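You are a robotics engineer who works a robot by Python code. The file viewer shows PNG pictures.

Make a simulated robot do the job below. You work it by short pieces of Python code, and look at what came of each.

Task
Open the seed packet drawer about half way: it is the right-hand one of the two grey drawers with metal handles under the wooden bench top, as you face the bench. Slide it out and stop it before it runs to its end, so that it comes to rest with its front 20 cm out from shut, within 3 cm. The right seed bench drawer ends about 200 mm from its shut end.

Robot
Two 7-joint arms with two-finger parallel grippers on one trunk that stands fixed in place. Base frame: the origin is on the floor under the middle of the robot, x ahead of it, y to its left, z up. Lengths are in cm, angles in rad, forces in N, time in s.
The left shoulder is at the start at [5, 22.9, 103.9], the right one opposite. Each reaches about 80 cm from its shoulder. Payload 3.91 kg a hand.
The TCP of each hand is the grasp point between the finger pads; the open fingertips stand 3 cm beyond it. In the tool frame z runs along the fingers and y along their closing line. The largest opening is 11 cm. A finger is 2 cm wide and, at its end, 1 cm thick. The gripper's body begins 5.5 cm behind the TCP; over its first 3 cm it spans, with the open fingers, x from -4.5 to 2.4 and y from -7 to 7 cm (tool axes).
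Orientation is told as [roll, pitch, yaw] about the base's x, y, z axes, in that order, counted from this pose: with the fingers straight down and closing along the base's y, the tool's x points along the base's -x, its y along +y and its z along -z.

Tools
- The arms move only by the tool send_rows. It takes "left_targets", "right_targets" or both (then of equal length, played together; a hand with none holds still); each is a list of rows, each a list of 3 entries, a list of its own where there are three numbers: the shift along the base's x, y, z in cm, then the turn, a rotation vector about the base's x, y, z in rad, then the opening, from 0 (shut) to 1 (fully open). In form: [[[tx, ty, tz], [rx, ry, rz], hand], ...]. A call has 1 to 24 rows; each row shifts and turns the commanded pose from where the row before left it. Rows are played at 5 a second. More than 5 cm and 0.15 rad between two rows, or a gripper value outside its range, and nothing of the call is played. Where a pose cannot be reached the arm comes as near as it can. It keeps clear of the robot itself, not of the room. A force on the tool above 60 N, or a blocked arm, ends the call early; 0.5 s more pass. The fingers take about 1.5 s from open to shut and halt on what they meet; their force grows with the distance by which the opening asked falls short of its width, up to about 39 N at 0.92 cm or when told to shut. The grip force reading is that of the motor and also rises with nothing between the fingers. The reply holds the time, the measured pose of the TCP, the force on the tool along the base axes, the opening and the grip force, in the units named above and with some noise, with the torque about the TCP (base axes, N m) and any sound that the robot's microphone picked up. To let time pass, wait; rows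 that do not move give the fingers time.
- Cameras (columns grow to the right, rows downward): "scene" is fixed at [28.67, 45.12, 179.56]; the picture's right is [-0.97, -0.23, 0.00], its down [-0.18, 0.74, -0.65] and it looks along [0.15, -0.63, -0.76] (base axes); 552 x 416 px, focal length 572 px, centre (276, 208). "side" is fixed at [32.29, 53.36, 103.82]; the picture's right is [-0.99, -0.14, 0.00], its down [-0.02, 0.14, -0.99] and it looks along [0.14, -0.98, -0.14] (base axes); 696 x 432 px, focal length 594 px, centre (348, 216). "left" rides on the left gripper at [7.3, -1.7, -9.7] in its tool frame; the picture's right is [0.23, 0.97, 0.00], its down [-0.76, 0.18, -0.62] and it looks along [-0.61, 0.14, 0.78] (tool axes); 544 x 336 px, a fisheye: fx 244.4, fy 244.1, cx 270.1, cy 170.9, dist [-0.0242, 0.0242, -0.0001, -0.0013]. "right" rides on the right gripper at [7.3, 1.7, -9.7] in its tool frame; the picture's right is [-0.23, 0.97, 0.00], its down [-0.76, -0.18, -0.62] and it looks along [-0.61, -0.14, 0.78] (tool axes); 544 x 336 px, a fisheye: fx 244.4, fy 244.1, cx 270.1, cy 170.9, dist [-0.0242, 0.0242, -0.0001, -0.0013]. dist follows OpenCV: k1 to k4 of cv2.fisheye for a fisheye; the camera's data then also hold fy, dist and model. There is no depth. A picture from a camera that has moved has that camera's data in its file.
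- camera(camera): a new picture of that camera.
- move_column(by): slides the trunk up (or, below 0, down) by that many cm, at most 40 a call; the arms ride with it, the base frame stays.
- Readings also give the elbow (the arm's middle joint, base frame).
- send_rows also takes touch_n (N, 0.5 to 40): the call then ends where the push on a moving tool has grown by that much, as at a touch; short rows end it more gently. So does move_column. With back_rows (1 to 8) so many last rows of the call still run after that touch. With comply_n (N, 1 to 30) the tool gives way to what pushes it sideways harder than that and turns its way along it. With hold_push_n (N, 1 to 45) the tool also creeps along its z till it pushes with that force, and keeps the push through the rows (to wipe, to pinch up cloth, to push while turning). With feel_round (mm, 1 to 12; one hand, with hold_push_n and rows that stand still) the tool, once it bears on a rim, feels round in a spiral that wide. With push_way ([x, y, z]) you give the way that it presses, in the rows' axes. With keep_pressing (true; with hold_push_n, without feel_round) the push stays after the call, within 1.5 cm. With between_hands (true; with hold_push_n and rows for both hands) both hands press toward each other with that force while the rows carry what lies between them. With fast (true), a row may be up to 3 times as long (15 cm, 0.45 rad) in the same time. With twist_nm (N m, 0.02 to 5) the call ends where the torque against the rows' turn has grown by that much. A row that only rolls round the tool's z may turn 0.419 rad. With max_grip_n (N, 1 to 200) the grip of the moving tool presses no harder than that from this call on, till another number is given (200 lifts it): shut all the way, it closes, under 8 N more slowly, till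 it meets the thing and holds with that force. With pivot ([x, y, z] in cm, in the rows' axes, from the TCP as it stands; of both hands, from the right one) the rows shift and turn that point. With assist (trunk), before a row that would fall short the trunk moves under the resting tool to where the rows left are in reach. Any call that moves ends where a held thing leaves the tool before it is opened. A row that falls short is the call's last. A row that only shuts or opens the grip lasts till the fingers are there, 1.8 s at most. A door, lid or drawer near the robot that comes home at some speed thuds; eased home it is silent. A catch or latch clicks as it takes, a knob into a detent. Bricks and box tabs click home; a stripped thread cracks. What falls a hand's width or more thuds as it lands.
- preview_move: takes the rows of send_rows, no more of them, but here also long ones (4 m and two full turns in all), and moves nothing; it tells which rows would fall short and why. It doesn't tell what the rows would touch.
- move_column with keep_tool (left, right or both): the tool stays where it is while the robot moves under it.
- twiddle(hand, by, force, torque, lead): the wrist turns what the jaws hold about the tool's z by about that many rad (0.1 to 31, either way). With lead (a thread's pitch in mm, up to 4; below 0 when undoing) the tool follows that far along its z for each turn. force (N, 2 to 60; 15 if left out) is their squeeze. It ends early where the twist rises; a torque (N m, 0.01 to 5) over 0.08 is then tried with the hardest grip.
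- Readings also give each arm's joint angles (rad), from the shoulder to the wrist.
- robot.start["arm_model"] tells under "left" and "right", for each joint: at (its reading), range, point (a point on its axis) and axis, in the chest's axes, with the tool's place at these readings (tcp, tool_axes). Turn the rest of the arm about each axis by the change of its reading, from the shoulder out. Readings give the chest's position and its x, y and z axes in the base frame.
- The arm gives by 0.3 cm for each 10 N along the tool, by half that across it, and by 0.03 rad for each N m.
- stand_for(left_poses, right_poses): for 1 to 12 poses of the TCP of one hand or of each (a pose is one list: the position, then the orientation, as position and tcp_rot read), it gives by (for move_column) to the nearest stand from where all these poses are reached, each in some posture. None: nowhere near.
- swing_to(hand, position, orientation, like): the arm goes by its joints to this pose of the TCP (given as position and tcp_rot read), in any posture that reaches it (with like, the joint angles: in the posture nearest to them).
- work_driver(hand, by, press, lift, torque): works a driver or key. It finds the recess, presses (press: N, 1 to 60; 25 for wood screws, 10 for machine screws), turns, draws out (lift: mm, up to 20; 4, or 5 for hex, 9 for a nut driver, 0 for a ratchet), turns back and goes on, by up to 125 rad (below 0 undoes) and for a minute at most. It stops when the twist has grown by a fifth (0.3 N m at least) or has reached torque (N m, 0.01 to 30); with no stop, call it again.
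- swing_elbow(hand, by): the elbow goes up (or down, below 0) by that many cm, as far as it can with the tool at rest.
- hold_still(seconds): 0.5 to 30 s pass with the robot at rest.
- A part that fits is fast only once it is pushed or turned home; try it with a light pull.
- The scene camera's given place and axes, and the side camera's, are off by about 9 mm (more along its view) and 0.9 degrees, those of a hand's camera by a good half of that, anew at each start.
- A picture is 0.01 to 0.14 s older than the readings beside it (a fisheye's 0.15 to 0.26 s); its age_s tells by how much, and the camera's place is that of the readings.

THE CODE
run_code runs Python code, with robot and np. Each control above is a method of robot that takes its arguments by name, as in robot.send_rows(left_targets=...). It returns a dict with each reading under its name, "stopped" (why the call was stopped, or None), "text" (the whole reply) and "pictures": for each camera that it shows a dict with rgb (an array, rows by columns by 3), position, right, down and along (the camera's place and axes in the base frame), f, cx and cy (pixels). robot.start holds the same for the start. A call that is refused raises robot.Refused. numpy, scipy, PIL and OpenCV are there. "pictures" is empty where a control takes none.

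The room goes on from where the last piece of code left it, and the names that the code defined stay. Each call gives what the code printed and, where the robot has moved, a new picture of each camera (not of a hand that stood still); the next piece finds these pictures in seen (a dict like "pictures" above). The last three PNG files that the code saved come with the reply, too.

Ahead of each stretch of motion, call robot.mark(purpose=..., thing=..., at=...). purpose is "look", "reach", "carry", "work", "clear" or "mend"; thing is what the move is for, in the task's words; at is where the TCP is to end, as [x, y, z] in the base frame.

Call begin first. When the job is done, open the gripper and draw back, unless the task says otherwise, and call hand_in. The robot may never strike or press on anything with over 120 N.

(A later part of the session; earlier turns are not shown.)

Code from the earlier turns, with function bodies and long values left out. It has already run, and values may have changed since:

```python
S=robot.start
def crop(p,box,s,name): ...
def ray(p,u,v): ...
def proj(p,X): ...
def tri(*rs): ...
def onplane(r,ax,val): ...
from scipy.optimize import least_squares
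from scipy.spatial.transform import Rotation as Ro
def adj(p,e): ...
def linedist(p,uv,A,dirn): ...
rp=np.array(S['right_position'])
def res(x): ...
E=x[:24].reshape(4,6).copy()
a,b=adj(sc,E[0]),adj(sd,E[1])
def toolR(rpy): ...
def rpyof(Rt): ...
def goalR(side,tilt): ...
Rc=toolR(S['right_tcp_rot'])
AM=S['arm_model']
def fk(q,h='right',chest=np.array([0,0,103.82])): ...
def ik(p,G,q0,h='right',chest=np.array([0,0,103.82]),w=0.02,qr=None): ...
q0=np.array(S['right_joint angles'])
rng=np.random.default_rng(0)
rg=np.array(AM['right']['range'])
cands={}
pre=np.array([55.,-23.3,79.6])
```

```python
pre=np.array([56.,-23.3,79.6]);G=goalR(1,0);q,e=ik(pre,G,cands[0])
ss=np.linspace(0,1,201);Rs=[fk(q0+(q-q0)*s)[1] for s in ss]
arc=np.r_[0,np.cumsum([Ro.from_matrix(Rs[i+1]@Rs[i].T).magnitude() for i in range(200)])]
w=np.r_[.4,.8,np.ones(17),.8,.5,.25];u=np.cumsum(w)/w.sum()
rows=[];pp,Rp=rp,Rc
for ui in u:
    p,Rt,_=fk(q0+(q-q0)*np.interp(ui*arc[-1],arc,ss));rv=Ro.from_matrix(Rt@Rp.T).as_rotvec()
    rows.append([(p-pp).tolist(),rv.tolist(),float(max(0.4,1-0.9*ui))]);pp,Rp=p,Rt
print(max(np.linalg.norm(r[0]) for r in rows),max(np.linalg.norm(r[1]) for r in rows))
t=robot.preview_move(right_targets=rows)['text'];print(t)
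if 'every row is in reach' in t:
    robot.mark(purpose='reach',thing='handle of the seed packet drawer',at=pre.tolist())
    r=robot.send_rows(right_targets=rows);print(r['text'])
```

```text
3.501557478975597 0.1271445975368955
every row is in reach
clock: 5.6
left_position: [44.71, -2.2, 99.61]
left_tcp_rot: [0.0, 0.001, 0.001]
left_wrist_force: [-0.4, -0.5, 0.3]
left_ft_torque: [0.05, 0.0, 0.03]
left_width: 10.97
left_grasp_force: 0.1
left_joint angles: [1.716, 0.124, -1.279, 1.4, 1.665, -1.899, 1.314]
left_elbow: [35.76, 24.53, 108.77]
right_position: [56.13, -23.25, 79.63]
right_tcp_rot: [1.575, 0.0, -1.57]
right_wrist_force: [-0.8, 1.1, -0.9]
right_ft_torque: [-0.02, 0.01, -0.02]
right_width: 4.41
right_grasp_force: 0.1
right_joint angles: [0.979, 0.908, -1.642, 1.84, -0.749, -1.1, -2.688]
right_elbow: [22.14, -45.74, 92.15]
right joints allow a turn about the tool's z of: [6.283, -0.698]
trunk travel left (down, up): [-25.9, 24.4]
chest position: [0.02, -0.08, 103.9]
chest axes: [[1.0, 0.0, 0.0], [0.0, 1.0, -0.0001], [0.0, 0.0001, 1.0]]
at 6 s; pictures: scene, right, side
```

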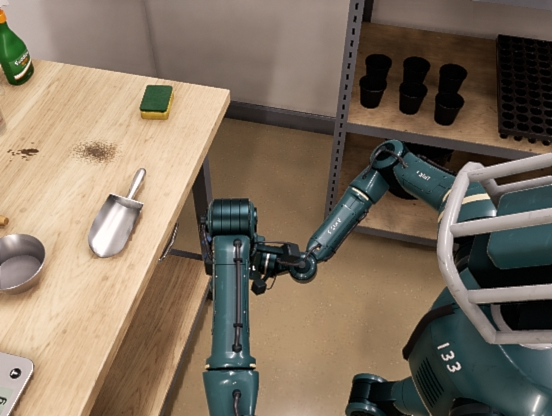

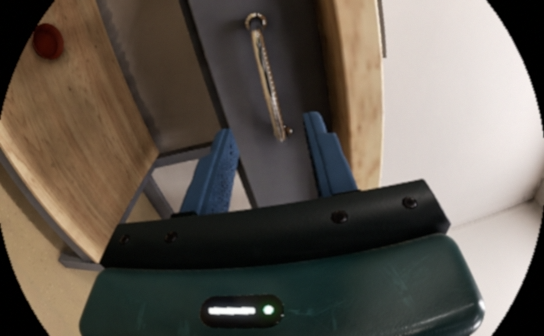

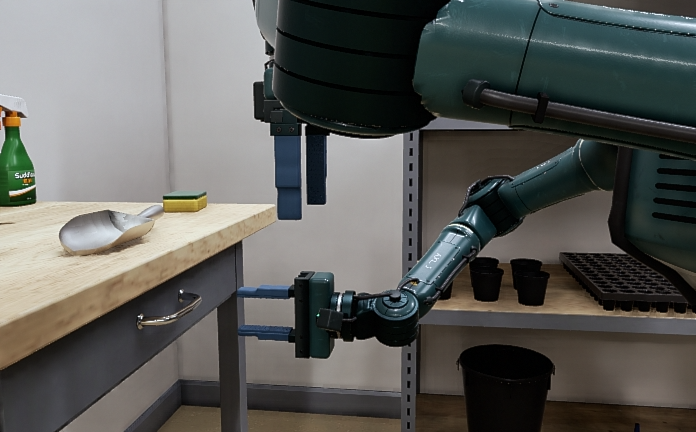

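```python
P1=dict(seen)
crop(P1['right'],(210,0,340,160),6,'a.png');crop(P1['side'],(120,260,320,370),6,'b.png')
h=adj(P1['right'],E[3])
for X in([70.33,-17.12,79.54],[70.15,-29.66,79.54],[66.35,-23.3,79.54]): print(X,(proj(h,X)-[210,0])*6,(proj(P1['right'],X)-[210,0])*6)
p=np.array(r['right_position'])
for dz in(2.7,-2.7): print((proj(b,p+[3,0,dz])-[120,260])*6)
```

```text
[70.33, -17.12, 79.54] [267.18 152.06] [265.25 142.19]
[70.15, -29.66, 79.54] [434.69 812.65] [433.45 808.72]
[66.35, -23.3, 79.54] [355.74 577.38] [355.93 571.72]
[698.61 190.35]
[704.39 416.34]
at 6 s; pictures: a.png, b.png
```

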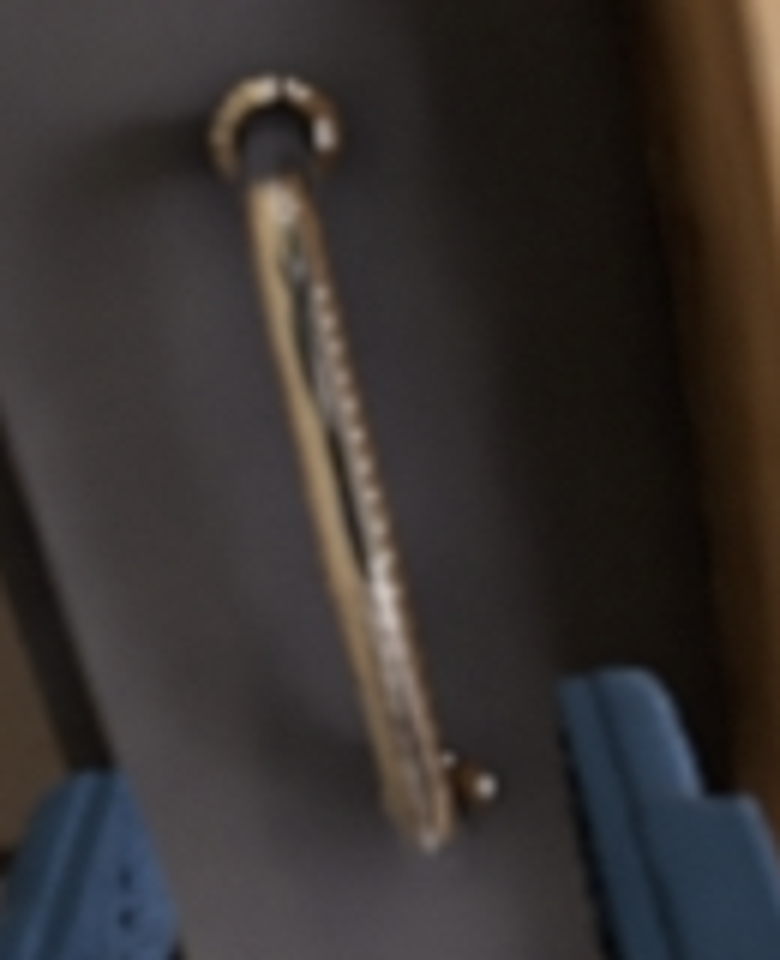

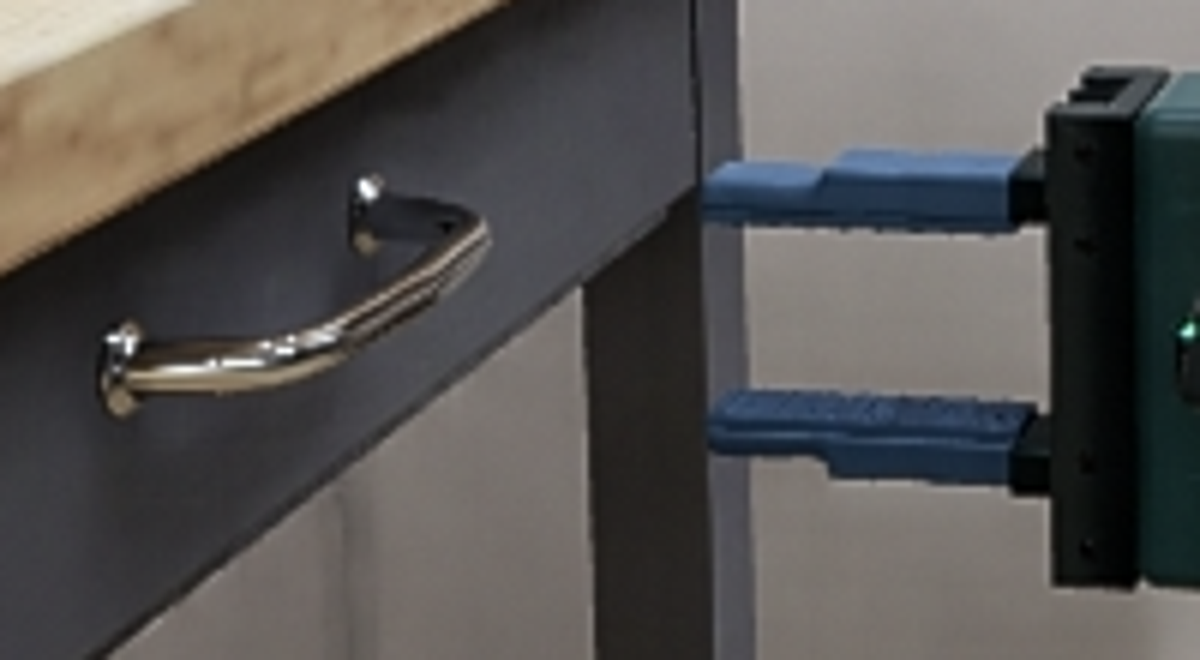

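```python
for hh in(h,P1['right']):
    n=tri(ray(hh,210+275/6,135/6),ray(b,120+120/6,260+368/6));fz=tri(ray(hh,210+445/6,795/6),ray(b,120+366/6,260+215/6))
    print(n,fz)
    ym=(n[0][1]+fz[0][1])/2;zm=(n[0][2]+fz[0][2])/2
    print([onplane(ray(b,120+u/6,260+v/6),2,zm) for u,v in[(350,330),(400,300),(430,280)]])
```

```text
(array([ 70.13, -16.85,  79.69]), [0.05, 0.05]) (array([ 69.88, -29.15,  79.76]), [0.07, 0.07])
[array([ 66.2 , -19.89,  79.72]), array([ 66.03, -22.24,  79.72]), array([ 65.98, -23.86,  79.72])]
(array([ 70.22, -17.01,  79.65]), [0.07, 0.07]) (array([ 69.92, -29.25,  79.74]), [0.09, 0.09])
[array([ 66.25, -19.98,  79.69]), array([ 66.07, -22.33,  79.69]), array([ 66.02, -23.96,  79.69])]
at 6 s; pictures: none, as the robot has not moved
```

```python
def line(d,w,g):
    w=np.array(w,float);w/=w.sum();return [[(np.array(d)*k).tolist(),[0,0,0],g] for k in w]
gp=np.array([65.95,-23.1,79.7])
robot.mark(purpose='reach',thing='handle of the seed packet drawer',at=gp.tolist())
r=robot.send_rows(right_targets=line(gp-np.array(r['right_position']),[1,2,2.3,2,1.4,.8,.4],0.4))
print(r['stopped'],r['right_position'],r['right_wrist_force'])
if not r['stopped'] and np.linalg.norm(r['right_wrist_force'])<5:
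    r=robot.send_rows(right_targets=[[[0,0,0],[0,0,0],0]]);print(r['text'])
```

```text
None [65.91, -23.24, 79.68] [0.4, -0.1, -0.1]
clock: 8.3
left_position: [44.69, -2.2, 99.62]
left_tcp_rot: [0.0, 0.001, 0.001]
left_wrist_force: [-0.6, -0.2, -0.1]
left_mean force: [0.04, -0.21, 0.0]
left_ft_torque: [-0.03, 0.0, 0.02]
left_width: 10.97
left_grasp_force: 0.0
left_joint angles: [1.712, 0.124, -1.281, 1.401, 1.663, -1.895, 1.314]
left_elbow: [35.76, 24.53, 108.77]
right_position: [65.93, -23.17, 79.83]
right_tcp_rot: [1.579, 0.001, -1.568]
right_wrist_force: [0.1, -0.5, 1.8]
right_mean force: [-0.05, 0.25, 0.98]
right_ft_torque: [0.0, -0.01, 0.01]
right_width: 1.13
right_grasp_force: 38.9
right_joint angles: [1.073, 0.714, -1.614, 1.445, -0.712, -0.887, -2.602]
right_elbow: [26.94, -41.82, 92.09]
right joints allow a turn about the tool's z of: [6.283, -0.873]
trunk travel left (down, up): [-25.9, 24.4]
chest position: [-0.03, 0.04, 103.97]
chest axes: [[1.0, 0.0, 0.0003], [0.0, 1.0, -0.0001], [-0.0003, 0.0001, 1.0]]
at 8 s; pictures: scene, right, side
```

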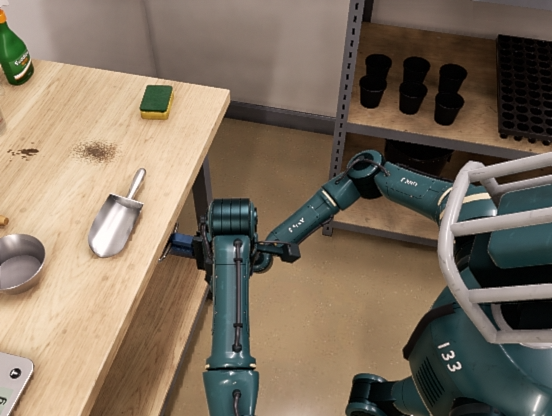

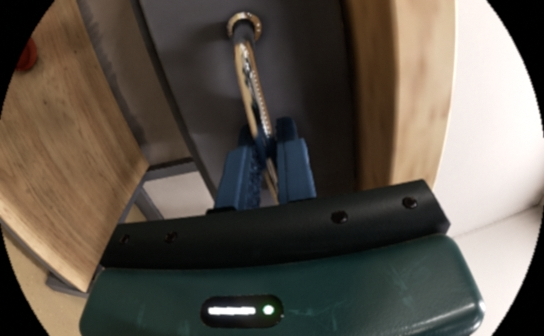

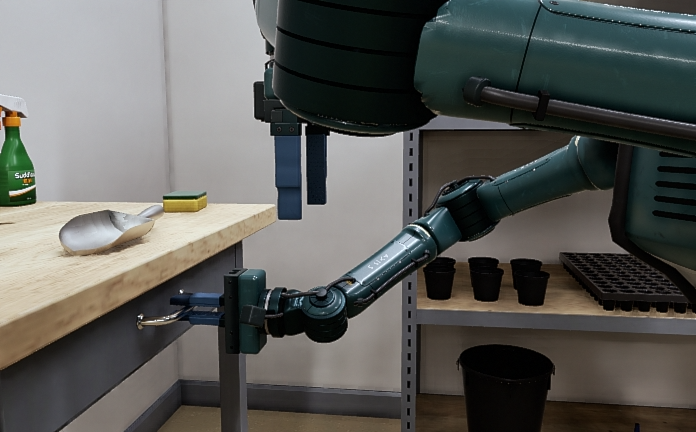

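```python
P2=dict(seen);g0=np.array(r['right_position'])
d=np.array([-20,0.12,0])
rows=line(d,np.r_[.2,.45,.7,.9,np.ones(12),.9,.7,.45,.2],0)
t=robot.preview_move(right_targets=rows)['text'];print(t)
if 'every row is in reach' in t:
    robot.mark(purpose='work',thing='seed packet drawer',at=(g0+d).tolist())
    r=robot.send_rows(right_targets=rows,comply_n=10);print(r['text']);print(np.array(r['right_position'])-g0)
```

```text
every row is in reach
clock: 12.7
left_position: [44.72, -2.21, 99.6]
left_tcp_rot: [0.0, 0.001, 0.001]
left_wrist_force: [0.5, 0.2, 0.4]
left_ft_torque: [-0.01, -0.03, 0.02]
left_width: 10.97
left_grasp_force: 0.0
left_joint angles: [1.712, 0.124, -1.281, 1.401, 1.663, -1.895, 1.314]
left_elbow: [35.76, 24.53, 108.77]
right_position: [46.07, -23.23, 79.77]
right_tcp_rot: [1.573, 0.001, -1.575]
right_wrist_force: [5.7, -3.8, 3.4]
right_ft_torque: [0.09, 0.0, 0.0]
right_width: 1.13
right_grasp_force: 38.6
right_joint angles: [0.841, 1.049, -1.686, 2.143, -0.873, -1.297, -2.742]
right_elbow: [17.9, -48.68, 92.2]
right joints allow a turn about the tool's z of: [6.283, -0.349]
trunk travel left (down, up): [-25.9, 24.4]
chest position: [-0.0, 0.02, 103.97]
chest axes: [[1.0, 0.0, -0.0002], [0.0, 1.0, 0.0002], [0.0002, -0.0002, 1.0]]
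[-19.86  -0.06  -0.06]
at 13 s; pictures: scene, right, side
```

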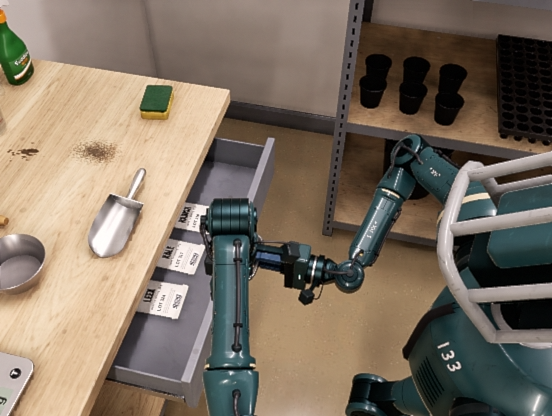

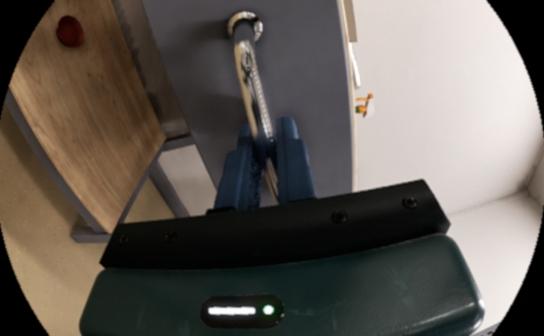

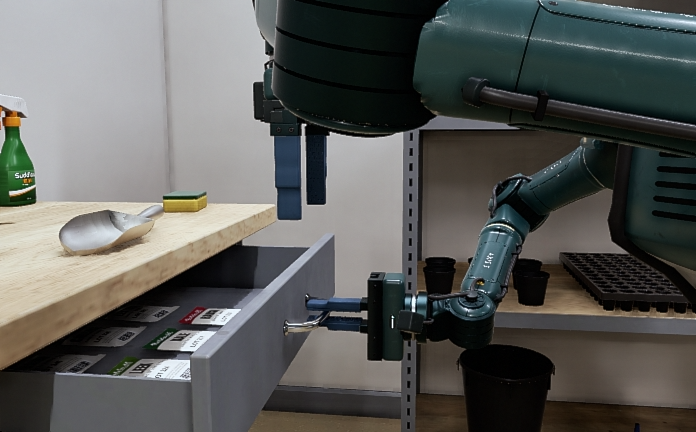

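```python
P3=dict(seen);g1=np.array(r['right_position'])
d=np.array([-11,0,0.])
back=line(d,[.6,1.4,2,2.2,2,1.4,.8,.4],1.0)
for i,row in enumerate(back): row[2]=min(1.0,0.5+0.1*i)
rows=[[[0,0,0],[0,0,0],0.4]]+back
t=robot.preview_move(right_targets=rows)['text'];print(t)
if 'every row is in reach' in t:
    robot.mark(purpose='clear',thing='handle of the seed packet drawer',at=(g1+d).tolist())
    r=robot.send_rows(right_targets=rows);print(r['text'])
```

```text
every row is in reach
clock: 15.7
left_position: [44.71, -2.2, 99.62]
left_tcp_rot: [0.0, 0.001, 0.001]
left_wrist_force: [-0.5, 0.8, -0.1]
left_ft_torque: [0.0, 0.02, -0.02]
left_width: 10.97
left_grasp_force: 0.0
left_joint angles: [1.712, 0.124, -1.279, 1.401, 1.663, -1.895, 1.314]
left_elbow: [35.76, 24.53, 108.77]
right_position: [34.81, -23.11, 79.7]
right_tcp_rot: [1.568, 0.001, -1.571]
right_wrist_force: [-0.1, -0.2, 0.0]
right_ft_torque: [0.03, 0.03, 0.0]
right_width: 10.95
right_grasp_force: 0.0
right_joint angles: [0.628, 1.148, -1.799, 2.375, -1.143, -1.508, -2.78]
right_elbow: [12.99, -50.51, 92.08]
right joints allow a turn about the tool's z of: [5.76, -0.175]
trunk travel left (down, up): [-26.0, 24.3]
chest position: [-0.01, 0.03, 103.97]
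chest axes: [[1.0, 0.0, 0.0], [0.0, 1.0, 0.0], [0.0, 0.0, 1.0]]
at 16 s; pictures: scene, right, side
```

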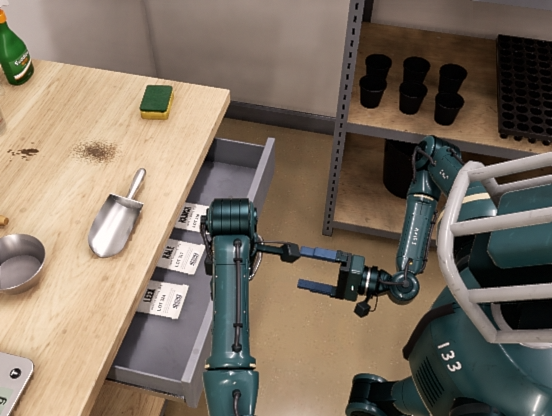

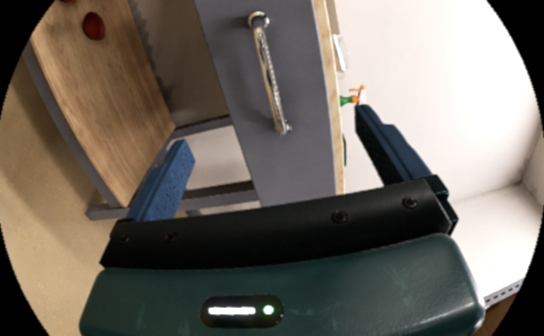

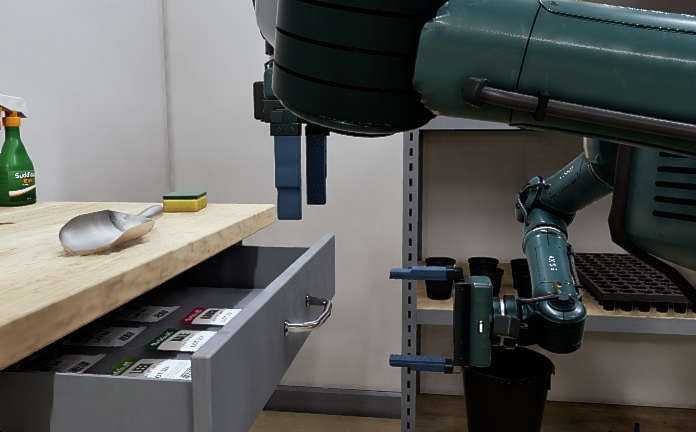

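```python
import time; time.sleep(2)
s4=robot.camera(camera='side')['pictures']['side']
h4=adj(seen['right'],E[3])
print(tri(ray(h4,259,20.5),ray(b,286,327)),tri(ray(h4,284.5,127),ray(b,307.5,300)))
for nm,s in(('held',P3['side']),('released',seen['side']),('later',s4)):
    g=np.asarray(s['rgb'],float).mean(2)[245:285,325:345].mean(0);print(nm,325+np.argmax(np.abs(np.diff(g))))
crop(s4,(180,210,440,400),4,'a.png')
```

```text
(array([ 50.47, -16.57,  79.99]), [0.08, 0.08]) (array([ 50.39, -29.2 ,  79.88]), [0.05, 0.05])
held 334
released 334
later 334
at 16 s; pictures: a.png
```

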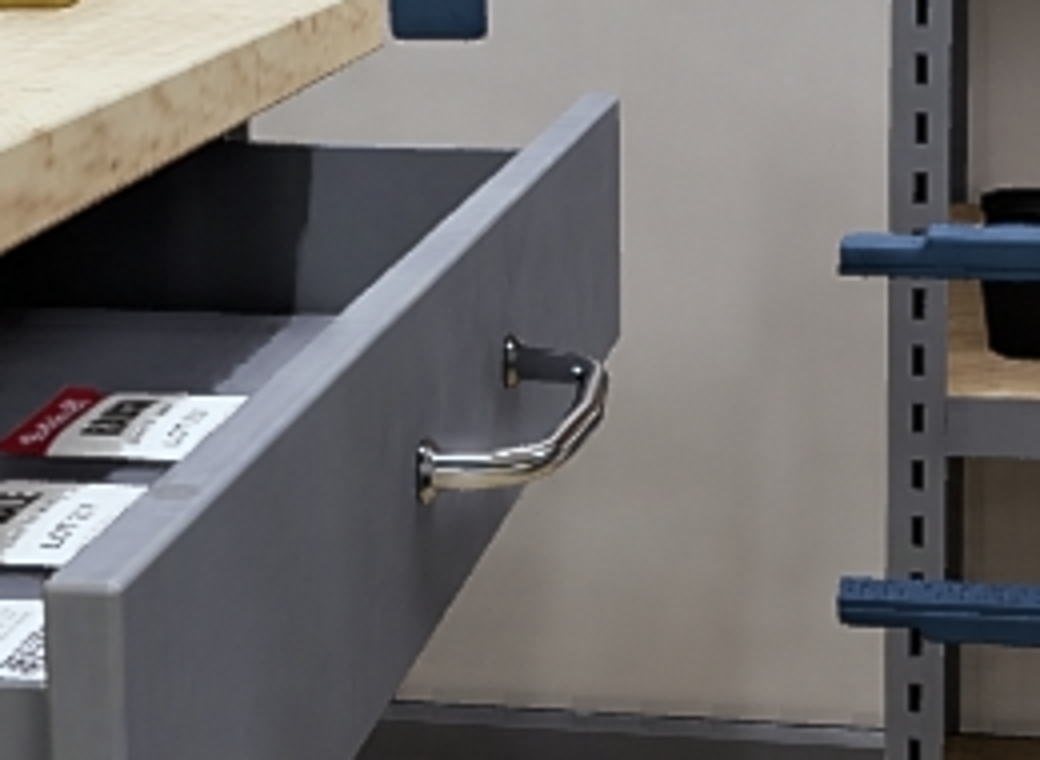

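Request:
hand_in()

```text
Handed in.
```

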